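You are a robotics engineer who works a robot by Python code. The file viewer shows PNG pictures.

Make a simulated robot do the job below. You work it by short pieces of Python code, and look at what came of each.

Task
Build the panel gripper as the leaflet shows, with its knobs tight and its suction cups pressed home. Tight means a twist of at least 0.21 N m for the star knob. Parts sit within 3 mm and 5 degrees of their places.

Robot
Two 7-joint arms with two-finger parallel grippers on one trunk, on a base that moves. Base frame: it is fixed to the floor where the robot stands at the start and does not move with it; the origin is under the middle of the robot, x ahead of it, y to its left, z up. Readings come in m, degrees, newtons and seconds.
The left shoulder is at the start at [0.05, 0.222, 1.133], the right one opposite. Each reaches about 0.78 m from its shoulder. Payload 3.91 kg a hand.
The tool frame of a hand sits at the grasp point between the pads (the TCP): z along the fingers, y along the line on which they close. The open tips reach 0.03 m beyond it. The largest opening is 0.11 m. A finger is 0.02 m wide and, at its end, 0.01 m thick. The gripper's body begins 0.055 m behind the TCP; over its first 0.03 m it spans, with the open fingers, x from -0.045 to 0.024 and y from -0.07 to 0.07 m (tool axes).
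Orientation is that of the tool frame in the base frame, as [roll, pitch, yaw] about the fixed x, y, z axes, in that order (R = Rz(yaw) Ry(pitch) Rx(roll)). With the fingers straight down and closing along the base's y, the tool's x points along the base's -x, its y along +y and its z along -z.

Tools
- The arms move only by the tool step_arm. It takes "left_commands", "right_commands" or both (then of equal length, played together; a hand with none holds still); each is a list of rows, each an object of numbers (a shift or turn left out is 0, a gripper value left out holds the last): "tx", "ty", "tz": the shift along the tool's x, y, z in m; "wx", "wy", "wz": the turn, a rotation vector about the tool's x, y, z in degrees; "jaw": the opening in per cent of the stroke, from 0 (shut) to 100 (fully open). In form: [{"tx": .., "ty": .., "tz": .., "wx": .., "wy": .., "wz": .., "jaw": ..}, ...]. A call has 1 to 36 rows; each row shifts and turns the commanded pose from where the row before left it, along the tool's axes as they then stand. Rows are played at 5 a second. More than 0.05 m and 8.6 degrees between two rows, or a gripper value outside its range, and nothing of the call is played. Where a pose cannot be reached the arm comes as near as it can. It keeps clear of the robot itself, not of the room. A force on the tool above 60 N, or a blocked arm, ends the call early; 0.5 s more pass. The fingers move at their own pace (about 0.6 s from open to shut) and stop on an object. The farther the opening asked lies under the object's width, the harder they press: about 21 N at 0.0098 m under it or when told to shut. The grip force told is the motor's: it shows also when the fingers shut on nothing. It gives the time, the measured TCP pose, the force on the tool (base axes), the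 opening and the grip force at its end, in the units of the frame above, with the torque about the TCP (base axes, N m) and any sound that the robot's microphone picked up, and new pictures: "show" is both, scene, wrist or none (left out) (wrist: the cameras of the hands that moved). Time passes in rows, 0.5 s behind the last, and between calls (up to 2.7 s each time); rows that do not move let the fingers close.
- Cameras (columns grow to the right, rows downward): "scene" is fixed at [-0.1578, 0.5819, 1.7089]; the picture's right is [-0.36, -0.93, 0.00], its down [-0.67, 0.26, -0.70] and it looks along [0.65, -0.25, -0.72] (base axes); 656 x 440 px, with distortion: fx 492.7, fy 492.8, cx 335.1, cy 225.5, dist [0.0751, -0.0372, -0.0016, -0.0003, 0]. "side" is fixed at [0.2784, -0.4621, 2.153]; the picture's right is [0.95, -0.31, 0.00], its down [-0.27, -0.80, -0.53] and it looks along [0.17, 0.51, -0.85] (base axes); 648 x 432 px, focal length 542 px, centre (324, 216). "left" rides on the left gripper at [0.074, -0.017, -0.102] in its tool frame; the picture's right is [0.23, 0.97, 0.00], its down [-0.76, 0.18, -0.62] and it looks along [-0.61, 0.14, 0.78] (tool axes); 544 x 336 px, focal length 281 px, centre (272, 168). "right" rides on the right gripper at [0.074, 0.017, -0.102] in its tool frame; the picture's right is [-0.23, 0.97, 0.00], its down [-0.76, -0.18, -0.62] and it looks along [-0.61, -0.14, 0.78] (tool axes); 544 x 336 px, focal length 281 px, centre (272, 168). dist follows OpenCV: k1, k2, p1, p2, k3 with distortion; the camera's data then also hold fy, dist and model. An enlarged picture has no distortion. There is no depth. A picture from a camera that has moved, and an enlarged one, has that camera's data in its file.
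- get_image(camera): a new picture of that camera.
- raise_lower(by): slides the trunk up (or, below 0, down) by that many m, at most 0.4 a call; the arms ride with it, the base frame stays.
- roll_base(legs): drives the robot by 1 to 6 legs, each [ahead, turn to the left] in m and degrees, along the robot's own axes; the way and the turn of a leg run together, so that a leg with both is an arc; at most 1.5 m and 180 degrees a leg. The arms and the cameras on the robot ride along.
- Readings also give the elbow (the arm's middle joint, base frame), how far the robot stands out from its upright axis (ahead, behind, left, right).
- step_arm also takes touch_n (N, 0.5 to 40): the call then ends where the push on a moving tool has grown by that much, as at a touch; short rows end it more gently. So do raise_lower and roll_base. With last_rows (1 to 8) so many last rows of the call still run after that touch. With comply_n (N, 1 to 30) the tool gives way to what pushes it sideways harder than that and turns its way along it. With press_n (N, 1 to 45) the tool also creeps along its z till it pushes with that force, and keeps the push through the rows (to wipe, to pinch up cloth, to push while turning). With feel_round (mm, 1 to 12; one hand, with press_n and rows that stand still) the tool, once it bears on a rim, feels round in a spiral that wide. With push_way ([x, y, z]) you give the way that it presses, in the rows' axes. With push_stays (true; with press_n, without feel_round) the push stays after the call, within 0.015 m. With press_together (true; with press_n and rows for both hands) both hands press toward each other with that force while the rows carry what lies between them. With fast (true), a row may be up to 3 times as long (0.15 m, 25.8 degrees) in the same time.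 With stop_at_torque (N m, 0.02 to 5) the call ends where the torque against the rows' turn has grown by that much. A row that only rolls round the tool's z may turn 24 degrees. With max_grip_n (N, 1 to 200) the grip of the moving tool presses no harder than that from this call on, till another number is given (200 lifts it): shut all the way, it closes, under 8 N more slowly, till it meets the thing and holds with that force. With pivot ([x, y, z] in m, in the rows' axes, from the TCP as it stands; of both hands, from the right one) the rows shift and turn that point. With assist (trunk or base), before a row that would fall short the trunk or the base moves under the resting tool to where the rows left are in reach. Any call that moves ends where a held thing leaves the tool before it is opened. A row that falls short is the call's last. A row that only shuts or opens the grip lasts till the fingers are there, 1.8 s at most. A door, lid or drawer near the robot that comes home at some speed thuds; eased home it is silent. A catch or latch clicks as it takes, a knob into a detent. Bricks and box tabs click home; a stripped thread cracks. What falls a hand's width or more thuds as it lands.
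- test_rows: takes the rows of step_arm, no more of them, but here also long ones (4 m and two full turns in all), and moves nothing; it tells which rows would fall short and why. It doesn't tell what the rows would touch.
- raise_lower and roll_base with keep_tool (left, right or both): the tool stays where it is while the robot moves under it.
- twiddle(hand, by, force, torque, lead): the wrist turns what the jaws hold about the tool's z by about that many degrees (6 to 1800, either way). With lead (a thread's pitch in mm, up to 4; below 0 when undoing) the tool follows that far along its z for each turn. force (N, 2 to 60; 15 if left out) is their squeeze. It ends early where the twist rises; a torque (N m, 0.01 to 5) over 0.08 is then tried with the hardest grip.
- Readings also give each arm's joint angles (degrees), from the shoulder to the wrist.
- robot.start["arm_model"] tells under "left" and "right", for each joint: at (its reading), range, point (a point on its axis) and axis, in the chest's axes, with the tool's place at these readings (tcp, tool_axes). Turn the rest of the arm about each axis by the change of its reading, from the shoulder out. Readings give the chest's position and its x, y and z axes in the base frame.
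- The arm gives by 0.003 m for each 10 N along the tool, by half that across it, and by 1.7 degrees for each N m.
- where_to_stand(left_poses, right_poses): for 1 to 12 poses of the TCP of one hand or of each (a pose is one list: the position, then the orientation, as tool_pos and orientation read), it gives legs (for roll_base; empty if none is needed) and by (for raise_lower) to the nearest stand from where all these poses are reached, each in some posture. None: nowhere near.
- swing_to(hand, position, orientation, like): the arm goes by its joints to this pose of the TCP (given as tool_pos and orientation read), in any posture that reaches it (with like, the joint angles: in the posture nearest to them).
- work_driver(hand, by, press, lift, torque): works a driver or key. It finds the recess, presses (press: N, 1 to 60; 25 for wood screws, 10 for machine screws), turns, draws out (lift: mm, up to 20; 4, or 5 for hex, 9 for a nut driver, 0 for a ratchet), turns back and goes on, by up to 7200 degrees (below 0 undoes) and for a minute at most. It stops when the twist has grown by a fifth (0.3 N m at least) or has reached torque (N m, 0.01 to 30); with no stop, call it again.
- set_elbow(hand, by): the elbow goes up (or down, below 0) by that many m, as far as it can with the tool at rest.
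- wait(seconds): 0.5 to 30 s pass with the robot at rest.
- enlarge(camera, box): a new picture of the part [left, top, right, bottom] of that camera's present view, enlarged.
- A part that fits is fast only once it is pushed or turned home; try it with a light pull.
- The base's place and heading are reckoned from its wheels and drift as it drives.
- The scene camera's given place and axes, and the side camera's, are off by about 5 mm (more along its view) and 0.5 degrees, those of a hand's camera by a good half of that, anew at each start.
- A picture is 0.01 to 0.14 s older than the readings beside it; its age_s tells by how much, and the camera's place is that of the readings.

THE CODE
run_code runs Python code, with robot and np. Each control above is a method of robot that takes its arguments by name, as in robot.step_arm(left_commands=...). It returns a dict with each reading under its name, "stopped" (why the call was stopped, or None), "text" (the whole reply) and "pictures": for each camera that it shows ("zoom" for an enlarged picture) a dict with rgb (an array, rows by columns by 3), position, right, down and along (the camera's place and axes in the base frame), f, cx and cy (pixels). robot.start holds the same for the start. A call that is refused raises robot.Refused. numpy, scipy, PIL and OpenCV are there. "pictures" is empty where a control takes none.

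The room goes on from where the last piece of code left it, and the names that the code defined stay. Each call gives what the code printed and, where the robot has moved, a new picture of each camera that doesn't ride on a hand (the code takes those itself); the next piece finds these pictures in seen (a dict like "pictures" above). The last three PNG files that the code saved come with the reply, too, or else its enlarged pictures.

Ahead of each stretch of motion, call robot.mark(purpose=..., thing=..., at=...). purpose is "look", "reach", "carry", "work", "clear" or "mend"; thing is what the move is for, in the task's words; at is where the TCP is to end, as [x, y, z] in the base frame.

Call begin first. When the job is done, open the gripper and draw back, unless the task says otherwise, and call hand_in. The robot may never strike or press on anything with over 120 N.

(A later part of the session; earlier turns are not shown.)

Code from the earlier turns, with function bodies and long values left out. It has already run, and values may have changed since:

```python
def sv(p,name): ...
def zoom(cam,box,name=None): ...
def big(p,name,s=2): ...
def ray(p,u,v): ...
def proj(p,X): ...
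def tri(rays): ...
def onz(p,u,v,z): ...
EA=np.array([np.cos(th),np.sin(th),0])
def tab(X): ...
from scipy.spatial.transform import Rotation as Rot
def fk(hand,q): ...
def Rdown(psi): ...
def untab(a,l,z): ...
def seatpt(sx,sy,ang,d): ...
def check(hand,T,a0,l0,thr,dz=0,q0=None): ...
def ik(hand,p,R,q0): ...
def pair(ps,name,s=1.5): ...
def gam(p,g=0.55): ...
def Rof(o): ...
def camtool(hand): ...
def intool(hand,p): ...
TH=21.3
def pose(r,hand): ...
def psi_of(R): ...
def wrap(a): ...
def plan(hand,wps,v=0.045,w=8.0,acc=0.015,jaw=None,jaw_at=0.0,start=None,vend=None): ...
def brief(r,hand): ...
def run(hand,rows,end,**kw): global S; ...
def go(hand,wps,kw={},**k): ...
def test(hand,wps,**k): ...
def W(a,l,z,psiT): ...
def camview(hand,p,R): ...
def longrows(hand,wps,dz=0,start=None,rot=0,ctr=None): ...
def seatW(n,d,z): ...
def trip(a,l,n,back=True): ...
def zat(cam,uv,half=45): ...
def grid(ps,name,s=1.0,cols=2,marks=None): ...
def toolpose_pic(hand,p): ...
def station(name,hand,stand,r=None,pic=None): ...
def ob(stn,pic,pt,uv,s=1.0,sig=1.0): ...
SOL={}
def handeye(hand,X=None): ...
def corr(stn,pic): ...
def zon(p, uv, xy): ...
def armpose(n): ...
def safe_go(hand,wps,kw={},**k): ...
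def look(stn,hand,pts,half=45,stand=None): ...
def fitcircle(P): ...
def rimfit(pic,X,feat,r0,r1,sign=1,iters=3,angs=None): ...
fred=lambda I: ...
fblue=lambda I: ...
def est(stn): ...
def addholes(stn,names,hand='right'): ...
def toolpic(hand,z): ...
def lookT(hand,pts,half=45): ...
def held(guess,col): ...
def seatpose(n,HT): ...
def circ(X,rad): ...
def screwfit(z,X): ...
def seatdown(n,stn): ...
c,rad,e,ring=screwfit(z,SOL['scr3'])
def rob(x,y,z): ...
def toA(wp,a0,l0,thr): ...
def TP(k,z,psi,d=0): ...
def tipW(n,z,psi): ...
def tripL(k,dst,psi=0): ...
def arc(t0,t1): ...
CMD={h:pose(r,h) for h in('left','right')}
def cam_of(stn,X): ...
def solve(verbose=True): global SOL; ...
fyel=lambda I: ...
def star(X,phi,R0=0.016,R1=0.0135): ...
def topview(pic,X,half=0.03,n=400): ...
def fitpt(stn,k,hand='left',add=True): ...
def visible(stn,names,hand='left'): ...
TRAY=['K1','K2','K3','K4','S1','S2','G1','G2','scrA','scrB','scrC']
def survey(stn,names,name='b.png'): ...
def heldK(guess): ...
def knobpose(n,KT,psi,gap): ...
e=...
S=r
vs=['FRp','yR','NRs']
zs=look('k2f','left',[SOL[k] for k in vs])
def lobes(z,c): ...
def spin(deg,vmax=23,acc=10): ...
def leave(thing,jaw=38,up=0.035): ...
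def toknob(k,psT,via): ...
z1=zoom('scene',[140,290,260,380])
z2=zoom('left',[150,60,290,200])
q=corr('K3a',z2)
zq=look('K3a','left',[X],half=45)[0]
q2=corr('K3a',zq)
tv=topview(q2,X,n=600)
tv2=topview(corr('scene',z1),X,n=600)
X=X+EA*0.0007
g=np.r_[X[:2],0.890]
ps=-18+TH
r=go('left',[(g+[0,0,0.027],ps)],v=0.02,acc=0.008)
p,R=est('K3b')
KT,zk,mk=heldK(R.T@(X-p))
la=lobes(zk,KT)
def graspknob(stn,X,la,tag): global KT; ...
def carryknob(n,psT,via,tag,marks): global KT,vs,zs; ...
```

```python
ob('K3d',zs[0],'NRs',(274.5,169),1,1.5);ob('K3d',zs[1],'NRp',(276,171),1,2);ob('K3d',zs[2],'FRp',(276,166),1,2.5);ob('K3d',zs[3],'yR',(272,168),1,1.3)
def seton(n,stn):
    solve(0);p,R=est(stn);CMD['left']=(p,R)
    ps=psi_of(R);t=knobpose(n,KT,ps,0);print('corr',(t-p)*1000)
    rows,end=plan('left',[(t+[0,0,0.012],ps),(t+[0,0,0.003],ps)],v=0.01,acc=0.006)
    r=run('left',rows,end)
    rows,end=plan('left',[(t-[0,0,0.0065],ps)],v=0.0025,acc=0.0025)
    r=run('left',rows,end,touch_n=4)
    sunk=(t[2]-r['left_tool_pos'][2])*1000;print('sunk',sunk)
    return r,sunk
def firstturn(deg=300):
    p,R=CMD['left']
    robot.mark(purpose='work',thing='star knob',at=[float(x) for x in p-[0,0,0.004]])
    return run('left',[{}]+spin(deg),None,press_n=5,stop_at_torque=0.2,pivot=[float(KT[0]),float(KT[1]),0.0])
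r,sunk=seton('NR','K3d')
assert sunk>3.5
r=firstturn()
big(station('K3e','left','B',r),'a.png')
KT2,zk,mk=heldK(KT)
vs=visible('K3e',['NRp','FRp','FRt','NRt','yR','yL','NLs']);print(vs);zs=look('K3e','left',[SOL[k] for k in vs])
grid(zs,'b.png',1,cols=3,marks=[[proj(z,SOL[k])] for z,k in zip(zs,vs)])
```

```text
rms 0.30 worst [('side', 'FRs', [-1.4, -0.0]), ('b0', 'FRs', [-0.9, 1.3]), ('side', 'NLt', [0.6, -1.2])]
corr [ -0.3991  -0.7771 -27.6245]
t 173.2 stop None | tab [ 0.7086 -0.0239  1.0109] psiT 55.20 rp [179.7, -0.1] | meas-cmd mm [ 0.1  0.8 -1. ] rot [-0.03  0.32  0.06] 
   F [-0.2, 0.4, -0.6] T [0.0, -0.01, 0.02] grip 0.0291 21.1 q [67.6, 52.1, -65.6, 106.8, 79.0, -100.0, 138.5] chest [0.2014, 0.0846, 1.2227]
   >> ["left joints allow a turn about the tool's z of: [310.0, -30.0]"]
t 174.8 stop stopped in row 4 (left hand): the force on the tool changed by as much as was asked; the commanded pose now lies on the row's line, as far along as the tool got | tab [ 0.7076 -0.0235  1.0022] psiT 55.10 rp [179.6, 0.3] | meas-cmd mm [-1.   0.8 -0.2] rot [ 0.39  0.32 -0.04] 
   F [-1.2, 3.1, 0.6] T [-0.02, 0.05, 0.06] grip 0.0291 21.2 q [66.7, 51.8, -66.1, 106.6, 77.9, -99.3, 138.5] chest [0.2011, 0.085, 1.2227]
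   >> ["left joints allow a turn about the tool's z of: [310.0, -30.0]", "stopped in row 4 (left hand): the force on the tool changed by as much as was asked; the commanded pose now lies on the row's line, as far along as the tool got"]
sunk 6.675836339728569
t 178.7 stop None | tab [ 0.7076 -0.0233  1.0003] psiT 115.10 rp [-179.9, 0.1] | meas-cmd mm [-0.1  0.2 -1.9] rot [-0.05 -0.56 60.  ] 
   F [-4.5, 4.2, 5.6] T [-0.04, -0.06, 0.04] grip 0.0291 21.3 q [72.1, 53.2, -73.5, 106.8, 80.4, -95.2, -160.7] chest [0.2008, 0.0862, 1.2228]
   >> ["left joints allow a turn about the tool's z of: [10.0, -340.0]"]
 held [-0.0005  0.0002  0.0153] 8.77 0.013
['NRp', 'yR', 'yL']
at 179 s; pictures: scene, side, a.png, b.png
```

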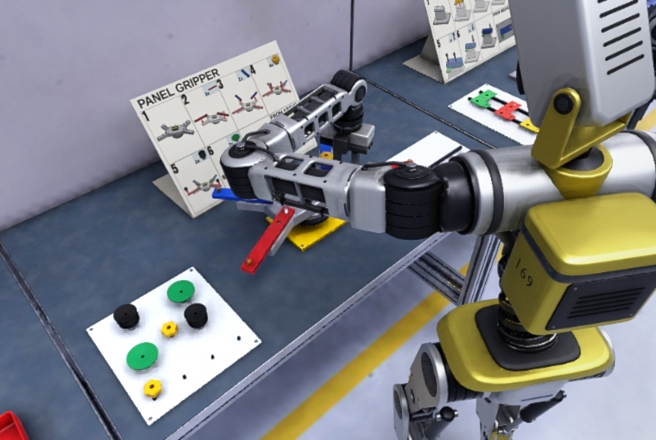

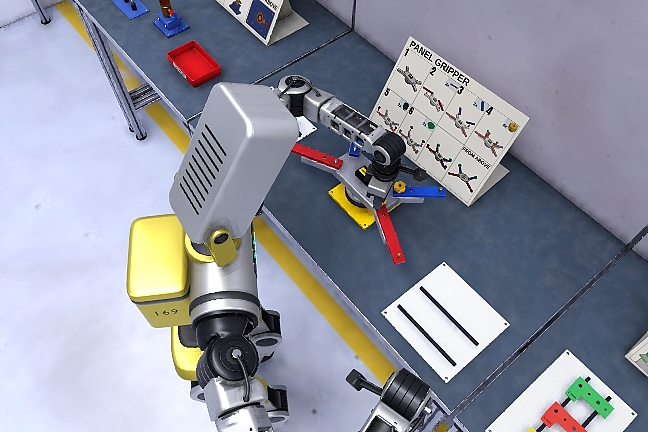

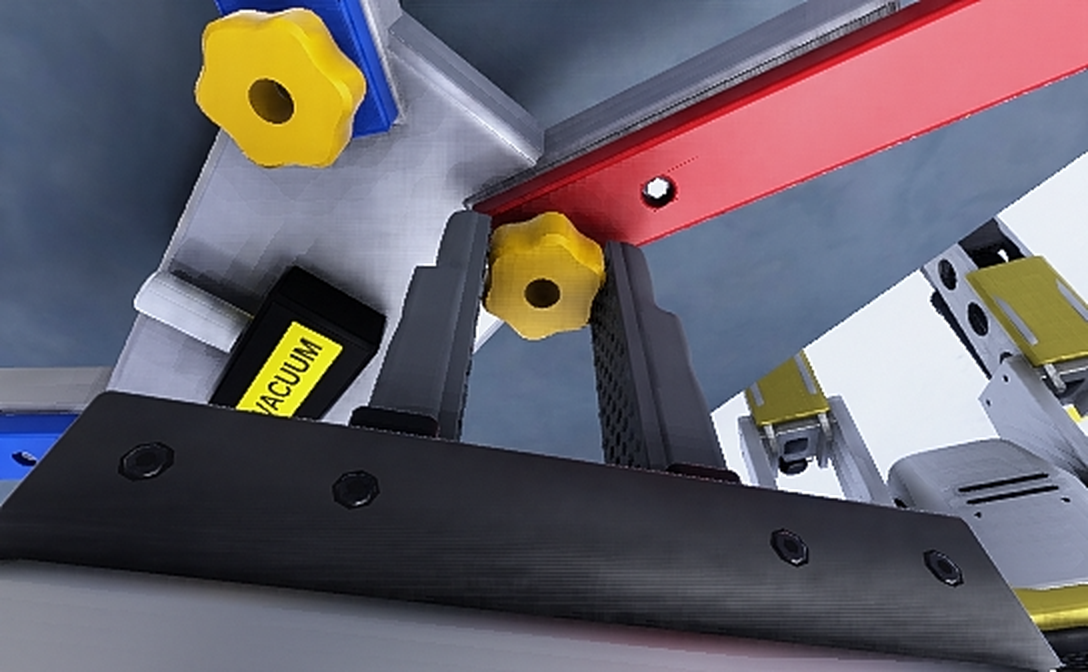

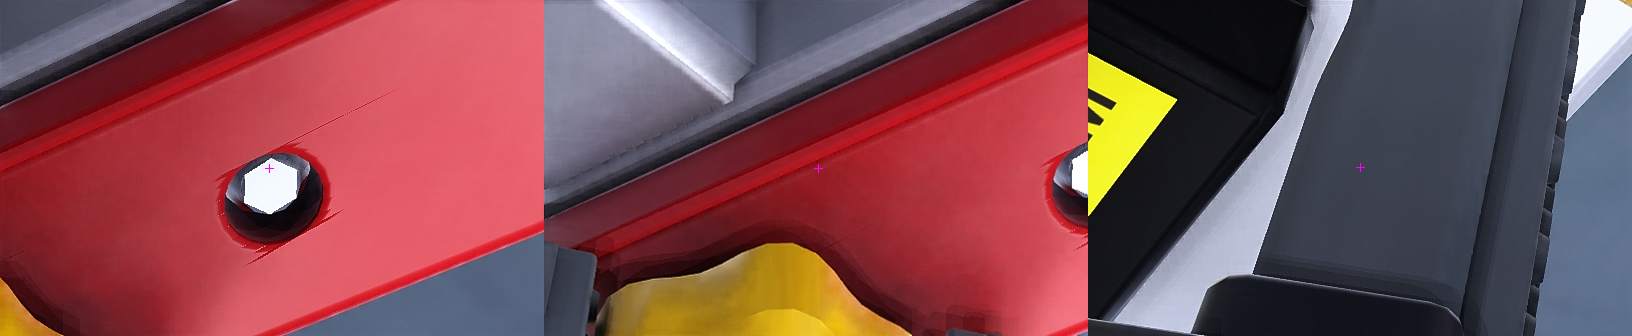

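```python
def relax(r,zfac=1.0):
    F=np.array(r['left_wrist_force']);p,R=pose(r,'left');d=F*np.array([0.00014,0.00014,0.0003*zfac]);d[np.abs(F)<1.2]=0
    return R.T@d
def lead(rows):
    for w in rows: w['tz']=w['wz']/360*0.00125
    return rows
def stroke(deg,shift,back=None,turnrows=None,stop=0.15):
    back=deg if back is None else back
    b=spin(-back);b[0].update(tx=float(shift[0]),ty=float(shift[1]),tz=float(shift[2]))
    rows=[{'jaw':35}]+b+[{},{'jaw':0}]+lead(turnrows or spin(deg))
    return run('left',rows,None,stop_at_torque=stop)
r=S;tot=300
for i in range(3):
    sh=relax(r)+(np.array([KT[0],0,0]) if i==0 else 0)
    r=stroke(300,sh)
    if r['stopped']: break
    tot+=300
print('total',tot)
big(station('K3f','left','B',r),'a.png')
KT2,zk,mk=heldK(KT);print(lobes(zk,KT2))
KFR=np.r_[SOL['FRs'][:2],0.9825]
zs=look('K3f','left',[SOL['NRp'],KFR]);c,rad,e,ring=rimfit(zs[1],KFR,lambda I:I[...,0]+I[...,1],0.0015,0.008);print(c-KFR,rad*2,e)
grid(zs+[zk],'b.png',1,cols=3,marks=[[proj(zs[0],SOL['NRp'])],[ring],mk])
```

```text
Traceback (most recent call last):
  File "code60", line 15, in <module>
    r=stroke(300,sh)
  File "code60", line 11, in stroke
    return run('left',rows,None,stop_at_torque=stop)
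  File "code16", line 41, in run
    r=robot.step_arm(**{hand+'_commands':rows},**kw);S=r
Refused: row 2 steps farther than a row can; nothing moved
at 179 s; pictures: scene, side
```

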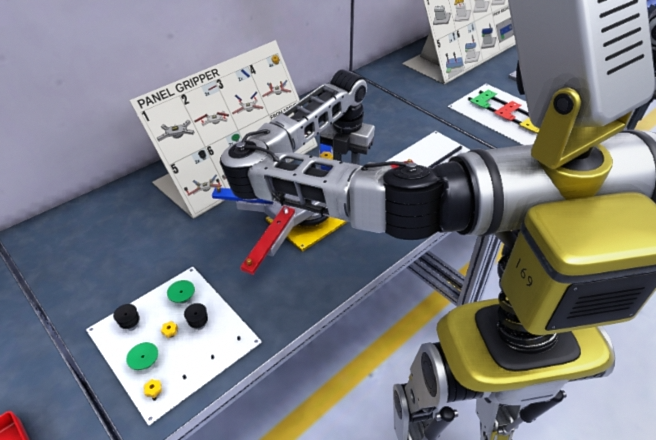

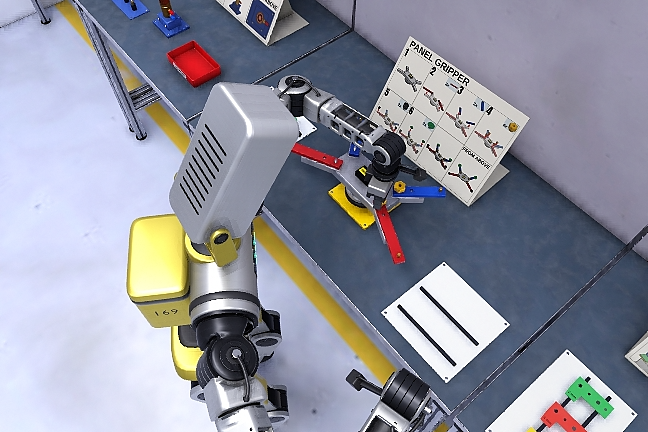

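```python
def spin(deg,vmax=23.5,acc=8.5):
    n=1
    while True:
        s=np.array([min(vmax,acc*(i+1),acc*(n-i)) for i in range(n)],float)
        if s.sum()>=abs(deg): break
        n+=1
    return [dict(wz=float(x)) for x in s*deg/s.sum()]
def lead(rows):
    tot=sum(w['wz'] for w in rows);done=0;ang=0
    for i,w in enumerate(rows):
        ang+=w['wz']
        if abs(w['wz'])<=8.55:
            j=i+1;nxt=0
            while j<len(rows) and abs(rows[j]['wz'])>8.55: nxt+=rows[j]['wz'];j+=1
            want=(ang+nxt/2)/360*0.00125;w['tz']=float(want-done);done=want
    return rows
r=S;tot=300
for i in range(3):
    sh=relax(r)+(np.array([KT[0],0,0]) if i==0 else 0)
    r=stroke(300,sh)
    if r['stopped']: break
    tot+=300
print('total',tot)
big(station('K3f','left','B',r),'a.png')
KT2,zk,mk=heldK(KT);print(lobes(zk,KT2))
KFR=np.r_[SOL['FRs'][:2],0.9825]
zs=look('K3f','left',[SOL['NRp'],KFR]);c,rad,e,ring=rimfit(zs[1],KFR,lambda I:I[...,0]+I[...,1],0.0015,0.008);print(c-KFR,rad*2,e)
grid(zs+[zk],'b.png',1,cols=3,marks=[[proj(zs[0],SOL['NRp'])],[ring],mk])
```

```text
t 186.4 stop None | tab [ 0.708  -0.0227  0.9994] psiT 115.00 rp [-180.0, 0.0] | meas-cmd mm [ 0.2  0.7 -0.9] rot [-0.14 -0.   -0.1 ] 
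   F [-0.3, 0.4, 0.5] T [0.03, -0.04, 0.05] grip 0.0291 21.4 q [72.0, 53.6, -73.6, 107.2, 80.4, -94.8, -160.7] chest [0.2033, 0.0858, 1.2236]
   >> ["left joints allow a turn about the tool's z of: [10.0, -340.0]"]
t 194.0 stop None | tab [ 0.7084 -0.0235  0.9977] psiT 115.00 rp [-180.0, 0.1] | meas-cmd mm [ 0.7 -0.6 -1.7] rot [0.07 0.07 0.  ] 
   F [-0.4, 0.5, 0.2] T [-0.01, 0.04, 0.06] grip 0.0291 21.5 q [70.2, 53.2, -71.9, 106.9, 79.4, -95.5, -161.0] chest [0.2021, 0.0855, 1.2248]
   >> ["left joints allow a turn about the tool's z of: [10.0, -340.0]"]
t 201.7 stop None | tab [ 0.7079 -0.0239  0.9968] psiT 115.00 rp [179.9, 0.1] | meas-cmd mm [-0.4 -0.5 -0.9] rot [-0.07  0.07  0.  ] 
   F [-2.9, -0.2, 0.3] T [-0.01, -0.06, 0.04] grip 0.0291 20.3 q [72.4, 53.6, -74.2, 106.9, 80.6, -94.5, -160.9] chest [0.2014, 0.086, 1.2218]
   >> ["left joints allow a turn about the tool's z of: [10.0, -340.0]"]
total 1200
 held [-0.0006  0.0003  0.0153] 8.8 0.013
(np.float64(0.345450268208136), np.float64(0.001104823419458228))
[-0.0015 -0.0006  0.    ] 0.008748564949171204 0.012060668063409215
at 202 s; pictures: scene, side, a.png, b.png
```

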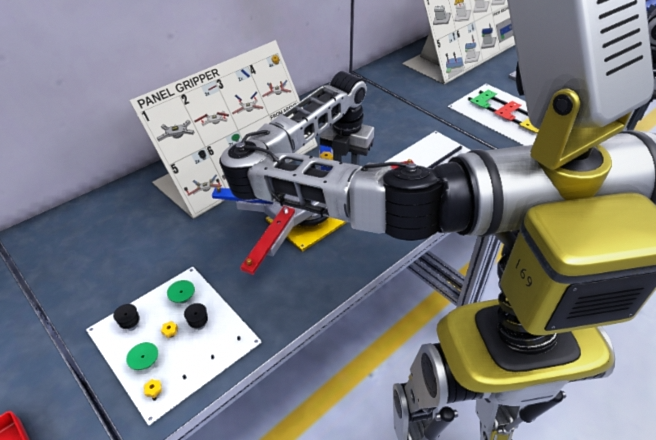

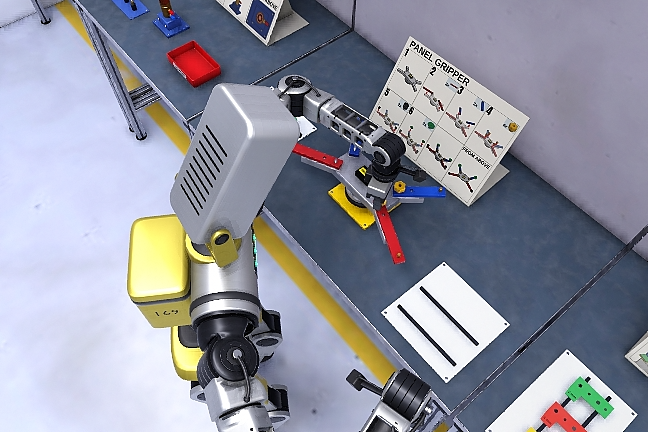

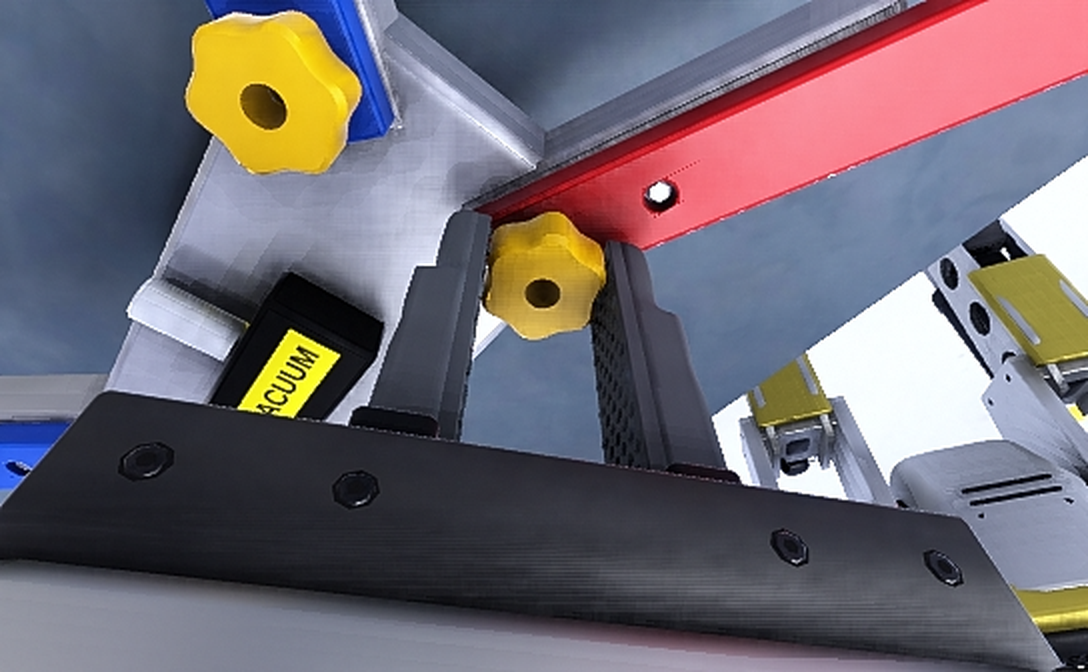

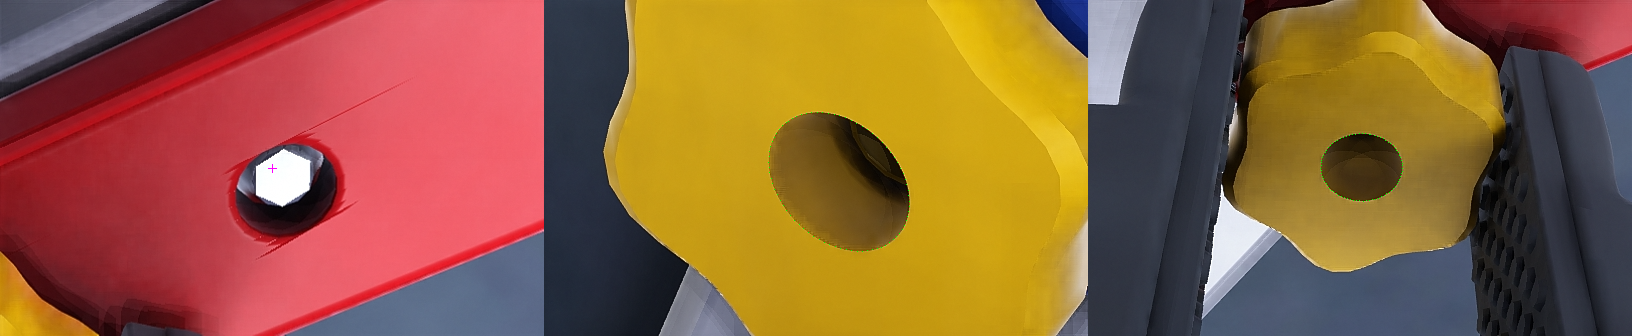

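```python
def regrip(back,shift):
    b=spin(-back);b[0].update(tx=float(shift[0]),ty=float(shift[1]),tz=float(shift[2]))
    return run('left',[{'jaw':35}]+b+[{},{'jaw':0}],None)
def finish(maxdeg=280,step=8.0):
    r=run('left',lead([dict(wz=step)for i in range(int(maxdeg/step))]),None,stop_at_torque=0.22)
    return r
def prove():
    T=S['left_torque'][2];out=[]
    for i in range(4):
        if T>=0.3: break
        d=min(3.0,max(1.0,(0.36-T)*4.2));p,R=pose(S,'left');w=R.T@(np.array(S['left_torque'])*[1,1,0]*0.7)
        r=run('left',[dict(wz=d/2,wx=float(w[0]),wy=float(w[1])),dict(wz=d/2),{}],None);T=r['left_torque'][2]
    return T
r=regrip(300,relax(S))
p0=psi_of(pose(r,'left')[1])
r=finish();print('turned',(p0-psi_of(pose(r,'left')[1]))%360)
if r['stopped']: print('twist',prove())
big(station('K3g','left','B',S),'a.png')
KT2,zk,mk=heldK(KT);print(lobes(zk,KT2))
```

```text
t 206.0 stop None | tab [ 0.7083 -0.0235  0.9976] psiT 55.40 rp [179.9, 0.0] | meas-cmd mm [0.3 0.5 0.8] rot [ -0.1   -0.03 -59.6 ] 
   F [0.5, 0.4, 0.8] T [-0.06, -0.08, 0.06] grip 0.0291 21.0 q [59.7, 50.1, -57.3, 107.0, 74.1, -103.2, 137.4] chest [0.2018, 0.0859, 1.2213]
   >> ["left joints allow a turn about the tool's z of: [310.0, -40.0]"]
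t 213.1 stop stopped in row 33 (left hand): the torque grew by the amount asked; the commanded pose is now the measured one | tab [ 0.7076 -0.0246  0.9966] psiT 159.90 rp [180.0, 0.0] | meas-cmd mm [-0.3 -1.3 -1. ] rot [  0.07  -0.09 104.5 ] 
   F [-0.3, -0.6, 0.0] T [-0.07, -0.15, -0.21] grip 0.0291 20.6 q [70.4, 53.3, -72.0, 107.1, 79.6, -95.4, -116.1] chest [0.2018, 0.0852, 1.2224]
   >> ["left joints allow a turn about the tool's z of: [50.0, -290.0]", 'stopped in row 33 (left hand): the torque grew by the amount asked; the commanded pose is now the measured one']
turned 255.50000000000003
t 213.9 stop None | tab [ 0.7076 -0.0246  0.9966] psiT 158.90 rp [179.9, 0.2] | meas-cmd mm [0. 0. 0.] rot [-0.1  0.2 -1. ] 
   F [-2.0, -2.6, 0.6] T [0.04, 0.04, 0.32] grip 0.0291 21.0 q [70.4, 53.3, -72.0, 107.0, 79.7, -95.4, -117.2] chest [0.2016, 0.0849, 1.2224]
   >> ["left joints allow a turn about the tool's z of: [50.0, -290.0]"]
twist 0.32
 held [-0.0002  0.0002  0.0153] 8.74 0.014
(np.float64(0.48487321792351806), np.float64(0.0010978748740327342))
at 214 s; pictures: scene, side, a.png
```

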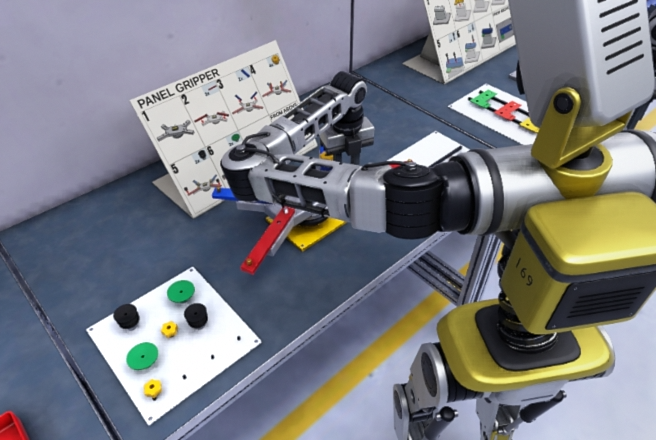

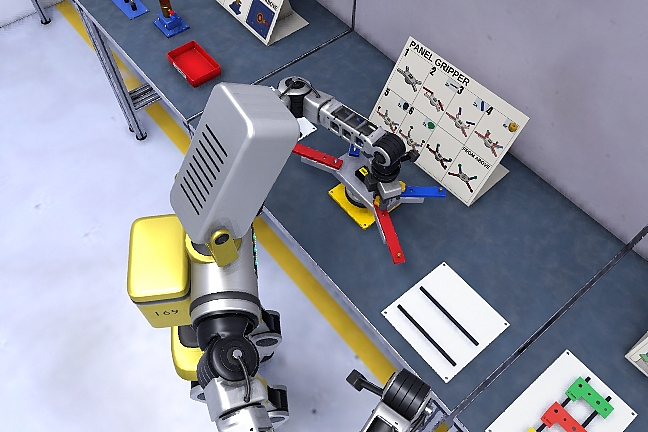

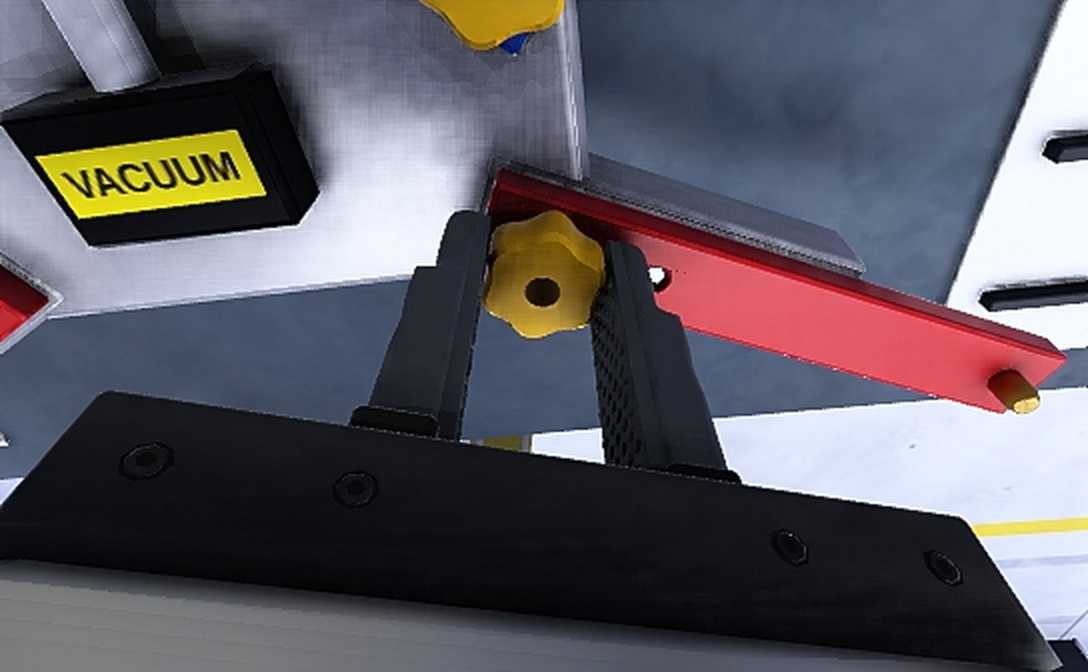

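```python
def toknob(k,psT,via):
    g=np.r_[SOL[k][:2],0.890];ps=psT+TH
    robot.mark(purpose='reach',thing='star knob',at=[float(x) for x in g])
    r=safe_go('left',via+[(g+[0,0,0.08],ps),(g+[0,0,0.045],ps)],jaw=36,acc=0.01)
    big(station(k+'a','left','B',r),'a.png');return r
leave('star knob')
r=toknob('K1',-106.7,[W(0.708,0.04,1.065,170),W(0.70,0.27,1.07,-143),W(0.69,0.445,1.02,-113)])
res=survey('K1a',TRAY);solve(0)
p,R=est('K1a');KT,zk,mk=heldK(R.T@(SOL['K1']-p));la=lobes(zk,KT);print(la,tab(p+R@KT),tab(SOL['K1']))
```

```text
t 215.4 stop None | tab [ 0.7091 -0.0229  1.0331] psiT 158.20 rp [-180.0, 0.1] | meas-cmd mm [0.7 2.2 1.5] rot [ 0.05 -0.   -0.7 ] 
   F [-0.3, -0.1, -0.8] T [0.03, 0.01, -0.05] grip 0.0421 0.1 q [74.0, 53.3, -69.7, 107.4, 83.1, -99.8, -117.4] chest [0.2017, 0.0852, 1.2224]
   >> ["left joints allow a turn about the tool's z of: [50.0, -290.0]"]
t 219.4 stop None | tab [0.6932 0.479  0.9366] psiT -107.40 rp [179.8, -0.1] | meas-cmd mm [5.2 3.7 1.6] rot [ 0.11 -0.19 -0.7 ] 
   F [0.4, 0.9, -0.3] T [0.01, -0.02, -0.02] grip 0.0392 0.1 q [73.2, 116.8, -102.1, 87.2, 99.8, -63.3, -107.7] chest [0.2021, 0.085, 1.2218]
   >> ["left joints allow a turn about the tool's z of: [60.0, -280.0]"]
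  K1 off mm [-0.8 -0.8] dia 8.75 0.013 ok
  S1 off mm [-1.  -0.8] dia 5.95 0.01 ok
  S2 off mm [-0.9 -1.1] dia 5.94 0.012 ok
  G1 off mm [ 1.1 -0.8] dia 5.74 0.652 REJECTED
  scrA off mm [-0.5 -1.2] dia 7.93 0.1 REJECTED
rms 0.30 worst [('side', 'FRs', [-1.4, -0.0]), ('b0', 'FRs', [-0.9, 1.3]), ('side', 'NLt', [0.6, -1.2])]
 held [-0.0042 -0.0053  0.0619] 8.74 0.013
(np.float64(-0.6877533666907277), np.float64(0.0012007624490820486)) [0.6867 0.4774 0.8751] [0.6867 0.4774 0.8751]
at 219 s; pictures: scene, side, a.png, b.png
```

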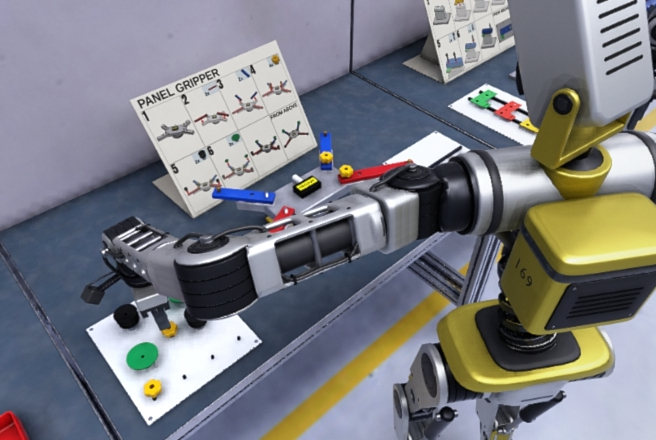

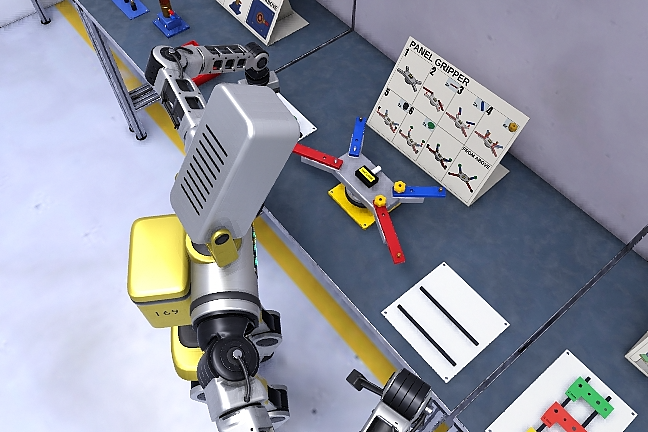

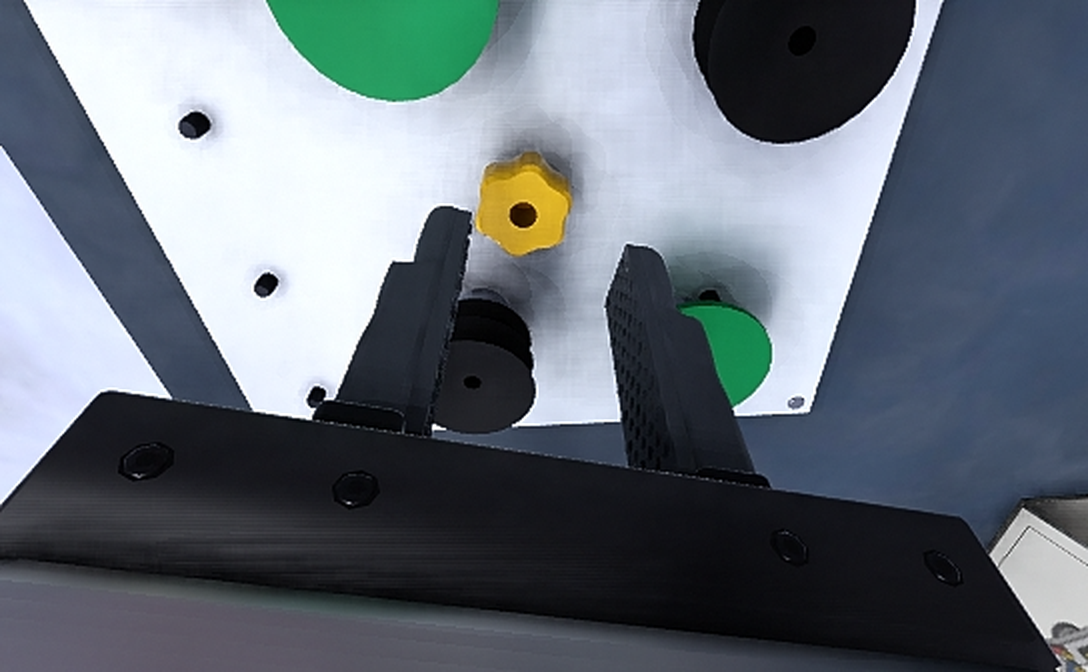

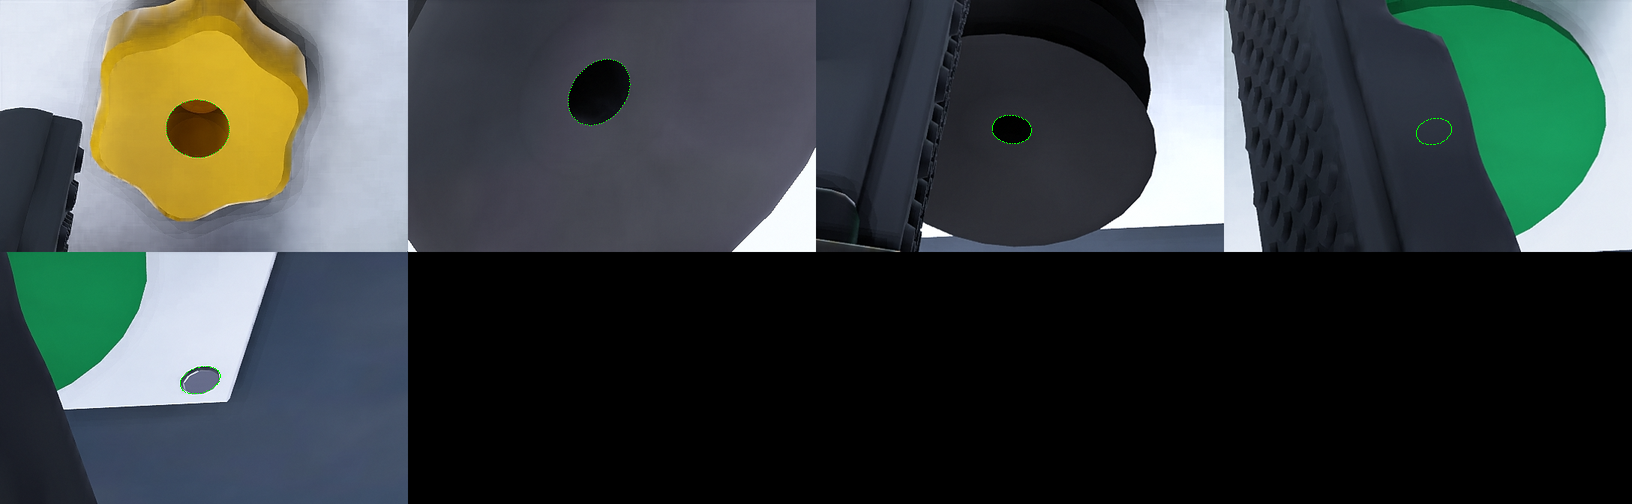

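```python
TRAY.remove('K1')
def graspknob(stn,X,la,tag):
    global KT
    p,R=est(stn);CMD['left']=(p,R);g=np.r_[X[:2],0.890];ps=psi_of(R)-la
    robot.mark(purpose='reach',thing='star knob',at=[float(x) for x in g])
    rows,end=plan('left',[(g+[0,0,0.025],ps),(g,ps)],v=0.015,acc=0.007)
    r=run('left',rows+[{},{'jaw':0}],end)
    station(tag,'left','B',r);survey(tag,TRAY,'d.png');solve(0)
    p,R=est(tag);CMD['left']=(p,R)
    KT,zk,mk=heldK(R.T@(X-p));print('tilt',np.degrees(Rot.from_matrix(R@Rdown(psi_of(R)).T).as_rotvec()),'lobes',lobes(zk,KT))
    assert 0.027<r['left_grip_width']<0.030
    return p,R
graspknob('K1a',p+R@KT,la[0],'K1c')
carryknob('FL',90,[W(0.695,0.44,1.03,-60),W(0.745,0.27,1.07,30)],'K1d',['FLs','FLp','FLt','NLs','NLp','NLt','scrA'])
```

```text
t 221.3 stop None | tab [0.6867 0.4761 0.8872] psiT -106.60 rp [-180.0, 0.3] | meas-cmd mm [ 0.6 -1.2 -2.8] rot [-0.3  -0.02  0.22] 
   F [-0.3, 0.4, 0.3] T [0.01, -0.03, 0.0] grip 0.0291 21.1 q [73.7, 112.8, -111.7, 84.9, 101.8, -54.5, -107.2] chest [0.2021, 0.0851, 1.2218]
   >> ["left joints allow a turn about the tool's z of: [60.0, -280.0]"]
  S1 off mm [ 1.  -0.7] dia 5.97 0.01 ok
  G1 off mm [ 1.  -1.5] dia 5.97 0.011 ok
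  scrA off mm [ 1.4 -1.6] dia 7.89 0.077 ok
rms 0.30 worst [('side', 'FRs', [-1.4, -0.0]), ('b0', 'FRs', [-0.9, 1.3]), ('side', 'NLt', [0.6, -1.2])]
 held [0.0008 0.0001 0.0136] 8.72 0.013
tilt [-0.2121  0.04   -0.0001] lobes (np.float64(0.7904452668971446), np.float64(0.0010738070944994631))
t 227.8 stop None | tab [0.7806 0.155  1.038 ] psiT 89.70 rp [180.0, -0.2] | meas-cmd mm [ 0.2 -0.6  2.8] rot [-0.19 -0.07 -0.3 ] 
   F [-0.5, -0.2, -0.8] T [0.0, 0.02, 0.03] grip 0.0291 21.3 q [59.5, 79.0, -54.9, 101.7, 85.6, -96.0, 142.9] chest [0.2015, 0.0854, 1.2251]
   >> ["left joints allow a turn about the tool's z of: [310.0, -20.0]"]
 held [0.0008 0.0001 0.0136] 8.71 0.013
['FLs', 'FLp', 'FLt', 'NLs', 'NLp', 'scrA']
at 228 s; pictures: scene, side, d.png, a.png, b.png
```

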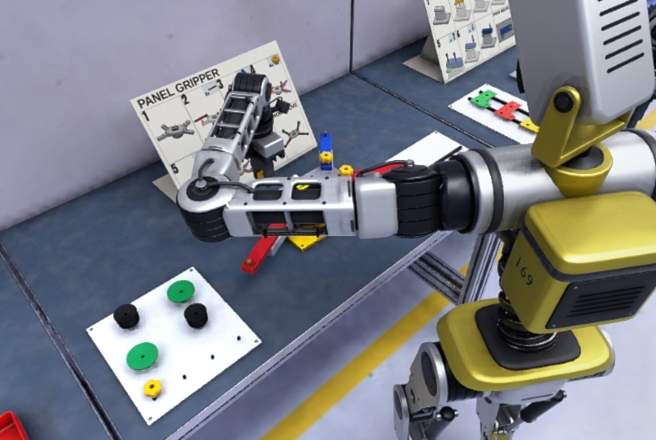

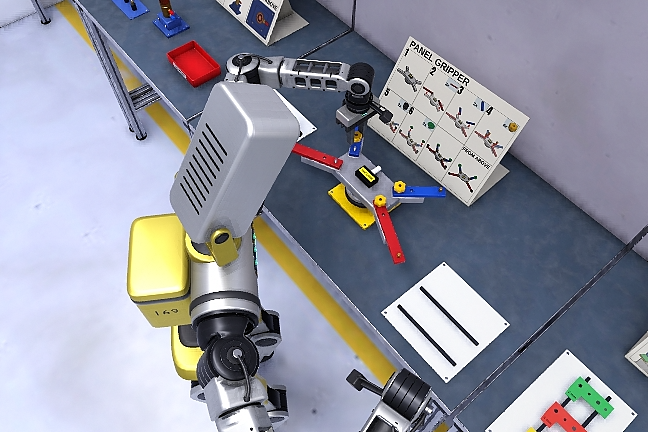

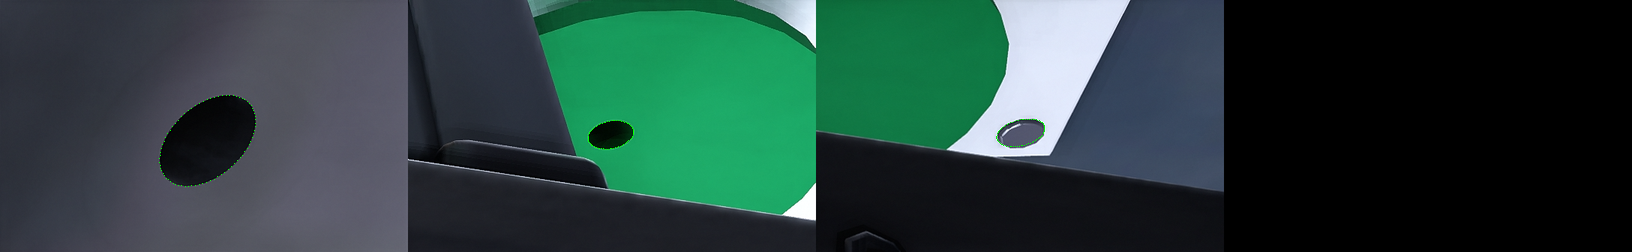

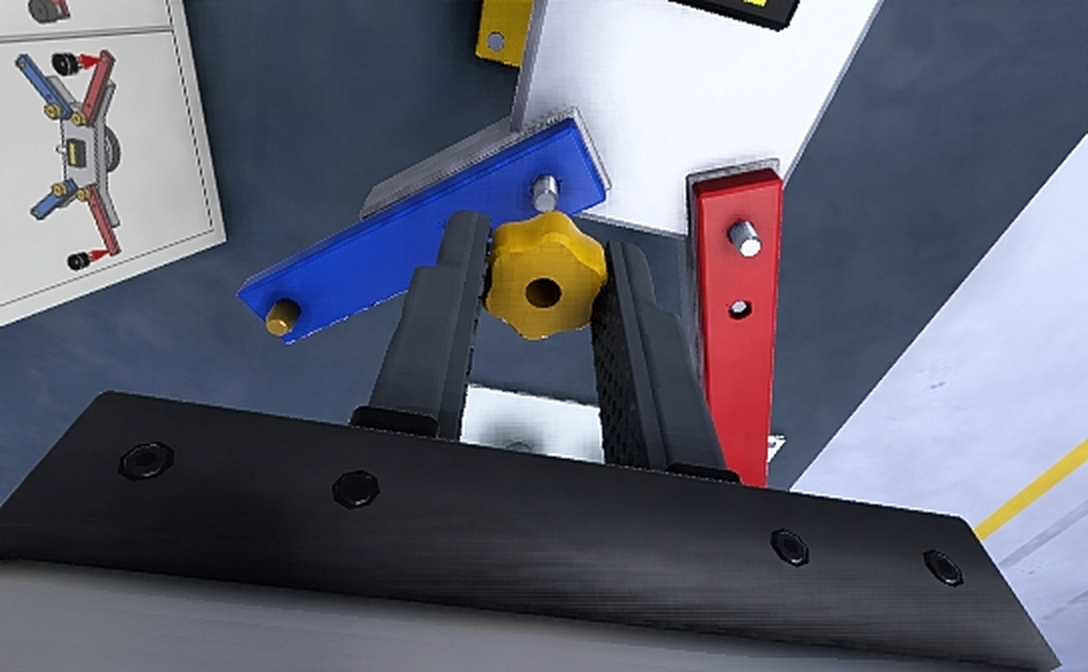

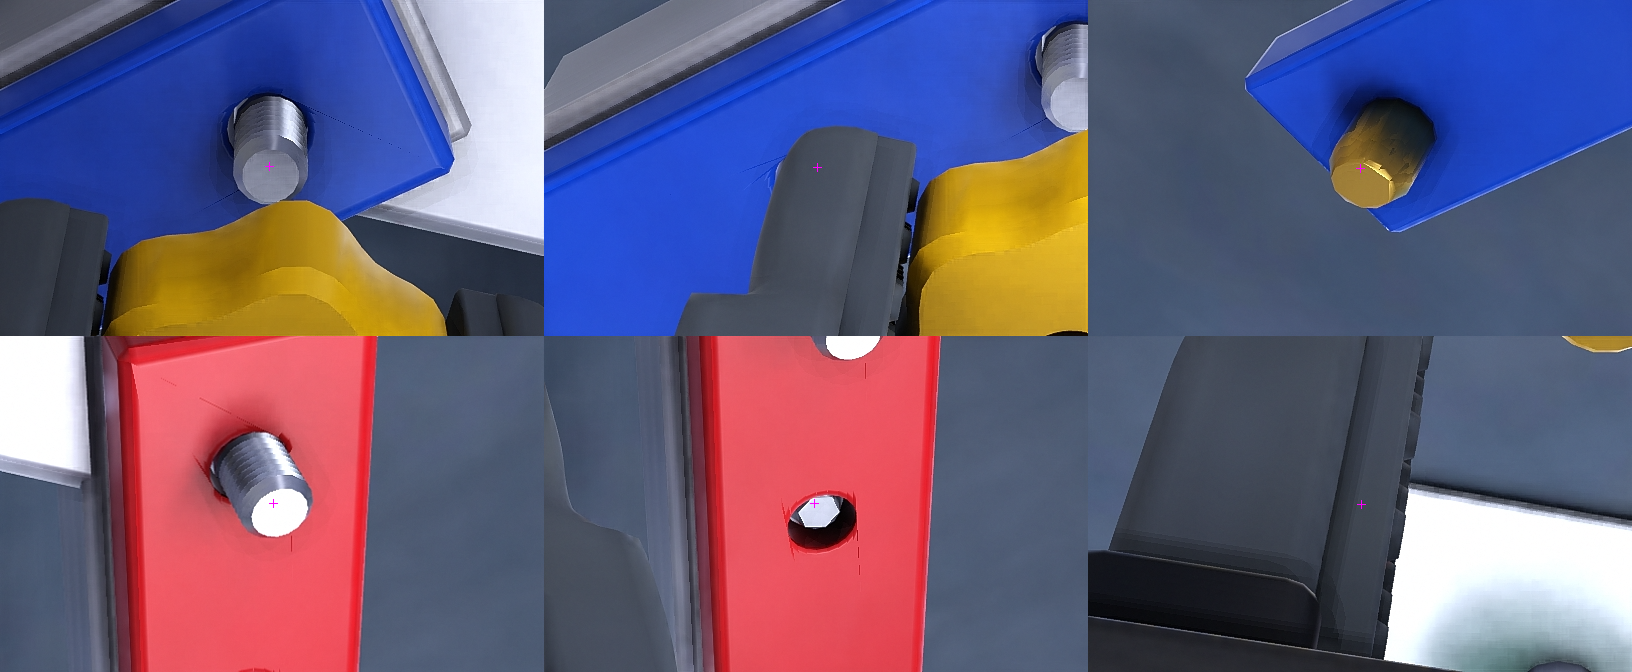

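```python
ob('K1d',zs[0],'FLs',(269.5,175.5),1,1.5);ob('K1d',zs[2],'FLt',(273,186),1,2);ob('K1d',zs[3],'NLs',(279.5,177),1,1.3);ob('K1d',zs[4],'NLp',(276,175),1,2.5)
def screwdown(n,stn):
    r,sunk=seton(n,stn)
    assert sunk>3.5,'knob not on the stud'
    r=firstturn()
    assert not r['stopped']
    for i in range(3):
        sh=relax(r)+(np.array([KT[0],0,0]) if i==0 else 0)
        r=stroke(300,sh)
        assert not r['stopped'],'early twist'
    r=stroke(200,relax(r),back=300)
    p0=psi_of(pose(r,'left')[1])
    if not r['stopped']:
        r=finish(100,5.0);print('turned',1400+(p0-psi_of(pose(r,'left')[1]))%360)
    if r['stopped']: print('twist',prove())
screwdown('FL','K1d')
big(station('K1g','left','B',S),'a.png')
KT2,zk,mk=heldK(KT);print(lobes(zk,KT2))
```

```text
rms 0.31 worst [('side', 'FRs', [-1.4, 0.0]), ('b0', 'FRs', [-1.0, 1.3]), ('side', 'NLt', [0.6, -1.3])]
corr [ -0.9256   0.3463 -29.9871]
t 228.9 stop None | tab [0.7809 0.1559 1.0089] psiT 89.60 rp [180.0, -0.2] | meas-cmd mm [ 0.1  0.3 -1.4] rot [-0.19 -0.07 -0.01] 
   F [-1.0, -0.1, 0.5] T [0.02, -0.02, -0.02] grip 0.0291 21.0 q [56.2, 79.1, -56.5, 101.8, 84.2, -91.3, 142.9] chest [0.2015, 0.0854, 1.225]
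   >> ["left joints allow a turn about the tool's z of: [310.0, -20.0]"]
t 230.4 stop stopped in row 4 (left hand): the force on the tool changed by as much as was asked; the commanded pose now lies on the row's line, as far along as the tool got | tab [0.7804 0.1558 1.0007] psiT 89.60 rp [180.0, -0.1] | meas-cmd mm [-0.3  0.  -0.1] rot [-0.09 -0.04 -0.01] 
   F [0.8, -0.1, 1.0] T [0.06, 0.01, -0.03] grip 0.0291 21.7 q [55.3, 79.0, -56.8, 101.5, 83.7, -90.2, 142.7] chest [0.2015, 0.0853, 1.225]
   >> ["left joints allow a turn about the tool's z of: [310.0, -30.0]", "stopped in row 4 (left hand): the force on the tool changed by as much as was asked; the commanded pose now lies on the row's line, as far along as the tool got"]
sunk 6.640924875521481
t 234.3 stop None | tab [0.7792 0.1561 0.9991] psiT 150.00 rp [-179.9, 0.0] | meas-cmd mm [-1.2 -0.1 -1.6] rot [ 0.15  0.02 60.4 ] 
   F [-0.1, 1.0, 4.0] T [-0.05, 0.09, 0.05] grip 0.0291 20.9 q [52.0, 78.6, -53.3, 101.8, 83.0, -90.7, -156.7] chest [0.2011, 0.0853, 1.225]
   >> ["left joints allow a turn about the tool's z of: [10.0, -330.0]"]
t 242.0 stop None | tab [0.781  0.1549 0.9976] psiT 149.60 rp [180.0, -0.1] | meas-cmd mm [ 2.1 -0.5 -1.5] rot [-0.11 -0.08 -0.4 ] 
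   F [1.8, 0.2, -0.8] T [-0.01, -0.05, 0.02] grip 0.0291 21.2 q [48.6, 77.9, -49.6, 101.6, 82.1, -91.1, -157.2] chest [0.2025, 0.0859, 1.2257]
   >> ["left joints allow a turn about the tool's z of: [10.0, -330.0]"]
t 249.6 stop None | tab [0.7803 0.1549 0.9956] psiT 149.70 rp [179.9, 0.1] | meas-cmd mm [-0.7 -0.2 -2. ] rot [-0.07  0.21  0.1 ] 
   F [-0.6, -3.1, -0.2] T [0.03, -0.04, 0.02] grip 0.0291 21.2 q [49.6, 78.0, -50.7, 101.4, 82.4, -91.2, -157.2] chest [0.2027, 0.0842, 1.2239]
   >> ["left joints allow a turn about the tool's z of: [10.0, -330.0]"]
t 257.4 stop None | tab [0.7797 0.1554 0.9953] psiT 149.80 rp [180.0, 0.0] | meas-cmd mm [-0.7  0.2 -0.3] rot [ 0.08 -0.11  0.1 ] 
   F [-0.4, 3.2, -0.2] T [-0.06, -0.06, 0.03] grip 0.0291 20.7 q [50.4, 78.0, -51.8, 101.5, 82.3, -90.9, -156.8] chest [0.201, 0.0865, 1.2246]
   >> ["left joints allow a turn about the tool's z of: [10.0, -330.0]"]
t 264.2 stop None | tab [0.7798 0.155  0.9954] psiT -110.30 rp [-180.0, 0.1] | meas-cmd mm [ 0.2 -0.3  0.1] rot [-0.07  0.09 99.9 ] 
   F [2.2, -1.3, 0.6] T [-0.1, -0.24, 0.04] grip 0.0291 20.6 q [47.3, 77.5, -48.6, 101.4, 81.6, -91.1, -57.3] chest [0.202, 0.0862, 1.2272]
   >> ["left joints allow a turn about the tool's z of: [110.0, -230.0]"]
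t 267.1 stop stopped in row 11 (left hand): the torque grew by the amount asked; the commanded pose is now the measured one | tab [0.7795 0.1552 0.9952] psiT -162.70 rp [180.0, 0.0] | meas-cmd mm [-0.3  0.1 -0.2] rot [  0.09  -0.04 -52.4 ] 
   F [-1.1, 0.7, 0.9] T [0.15, -0.07, -0.23] grip 0.0291 21.0 q [47.2, 77.6, -48.5, 101.4, 81.6, -91.0, -109.6] chest [0.2019, 0.0863, 1.2272]
   >> ["left joints allow a turn about the tool's z of: [60.0, -280.0]", 'stopped in row 11 (left hand): the torque grew by the amount asked; the commanded pose is now the measured one']
turned 1452.4
t 267.9 stop None | tab [0.7796 0.1553 0.9952] psiT -164.10 rp [180.0, 0.1] | meas-cmd mm [0.  0.1 0. ] rot [-0.06  0.08 -1.4 ] 
   F [-1.0, -0.9, -1.0] T [0.16, 0.1, 0.27] grip 0.0291 21.2 q [47.2, 77.6, -48.5, 101.4, 81.6, -91.0, -111.0] chest [0.2019, 0.0862, 1.2272]
   >> ["left joints allow a turn about the tool's z of: [60.0, -280.0]"]
t 268.6 stop None | tab [0.7795 0.1552 0.9952] psiT -165.20 rp [-179.9, -0.3] | meas-cmd mm [ 0.  -0.1  0. ] rot [ 0.32 -0.26 -1.1 ] 
   F [0.3, -0.5, 0.7] T [-0.18, -0.08, 0.25] grip 0.0291 20.7 q [47.2, 77.6, -48.5, 101.6, 81.3, -91.0, -111.8] chest [0.2019, 0.0863, 1.2272]
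   >> ["left joints allow a turn about the tool's z of: [60.0, -280.0]"]
t 269.3 stop None | tab [0.7795 0.1552 0.9952] psiT -166.00 rp [-179.9, -0.3] | meas-cmd mm [0. 0. 0.] rot [-0.   0.  -0.8] 
   F [-0.8, -0.7, 0.5] T [0.27, 0.1, 0.27] grip 0.0291 21.5 q [47.1, 77.6, -48.5, 101.7, 81.3, -90.9, -112.7] chest [0.2019, 0.0862, 1.2272]
   >> ["left joints allow a turn about the tool's z of: [50.0, -280.0]"]
t 270.1 stop None | tab [0.7796 0.1552 0.9952] psiT -167.00 rp [-179.9, -0.2] | meas-cmd mm [0.1 0.  0. ] rot [-0.06  0.08 -1.  ] 
   F [-0.5, -0.7, 0.6] T [-0.09, -0.16, 0.28] grip 0.0292 20.9 q [47.2, 77.4, -48.5, 101.5, 81.4, -91.2, -113.9] chest [0.2017, 0.0863, 1.2272]
   >> ["left joints allow a turn about the tool's z of: [50.0, -280.0]"]
twist 0.28
 held [-0.0005  0.0002  0.0136] 8.77 0.013
(np.float64(0.13795093060615088), np.float64(0.001112933150014376))
at 270 s; pictures: scene, side, a.png
```

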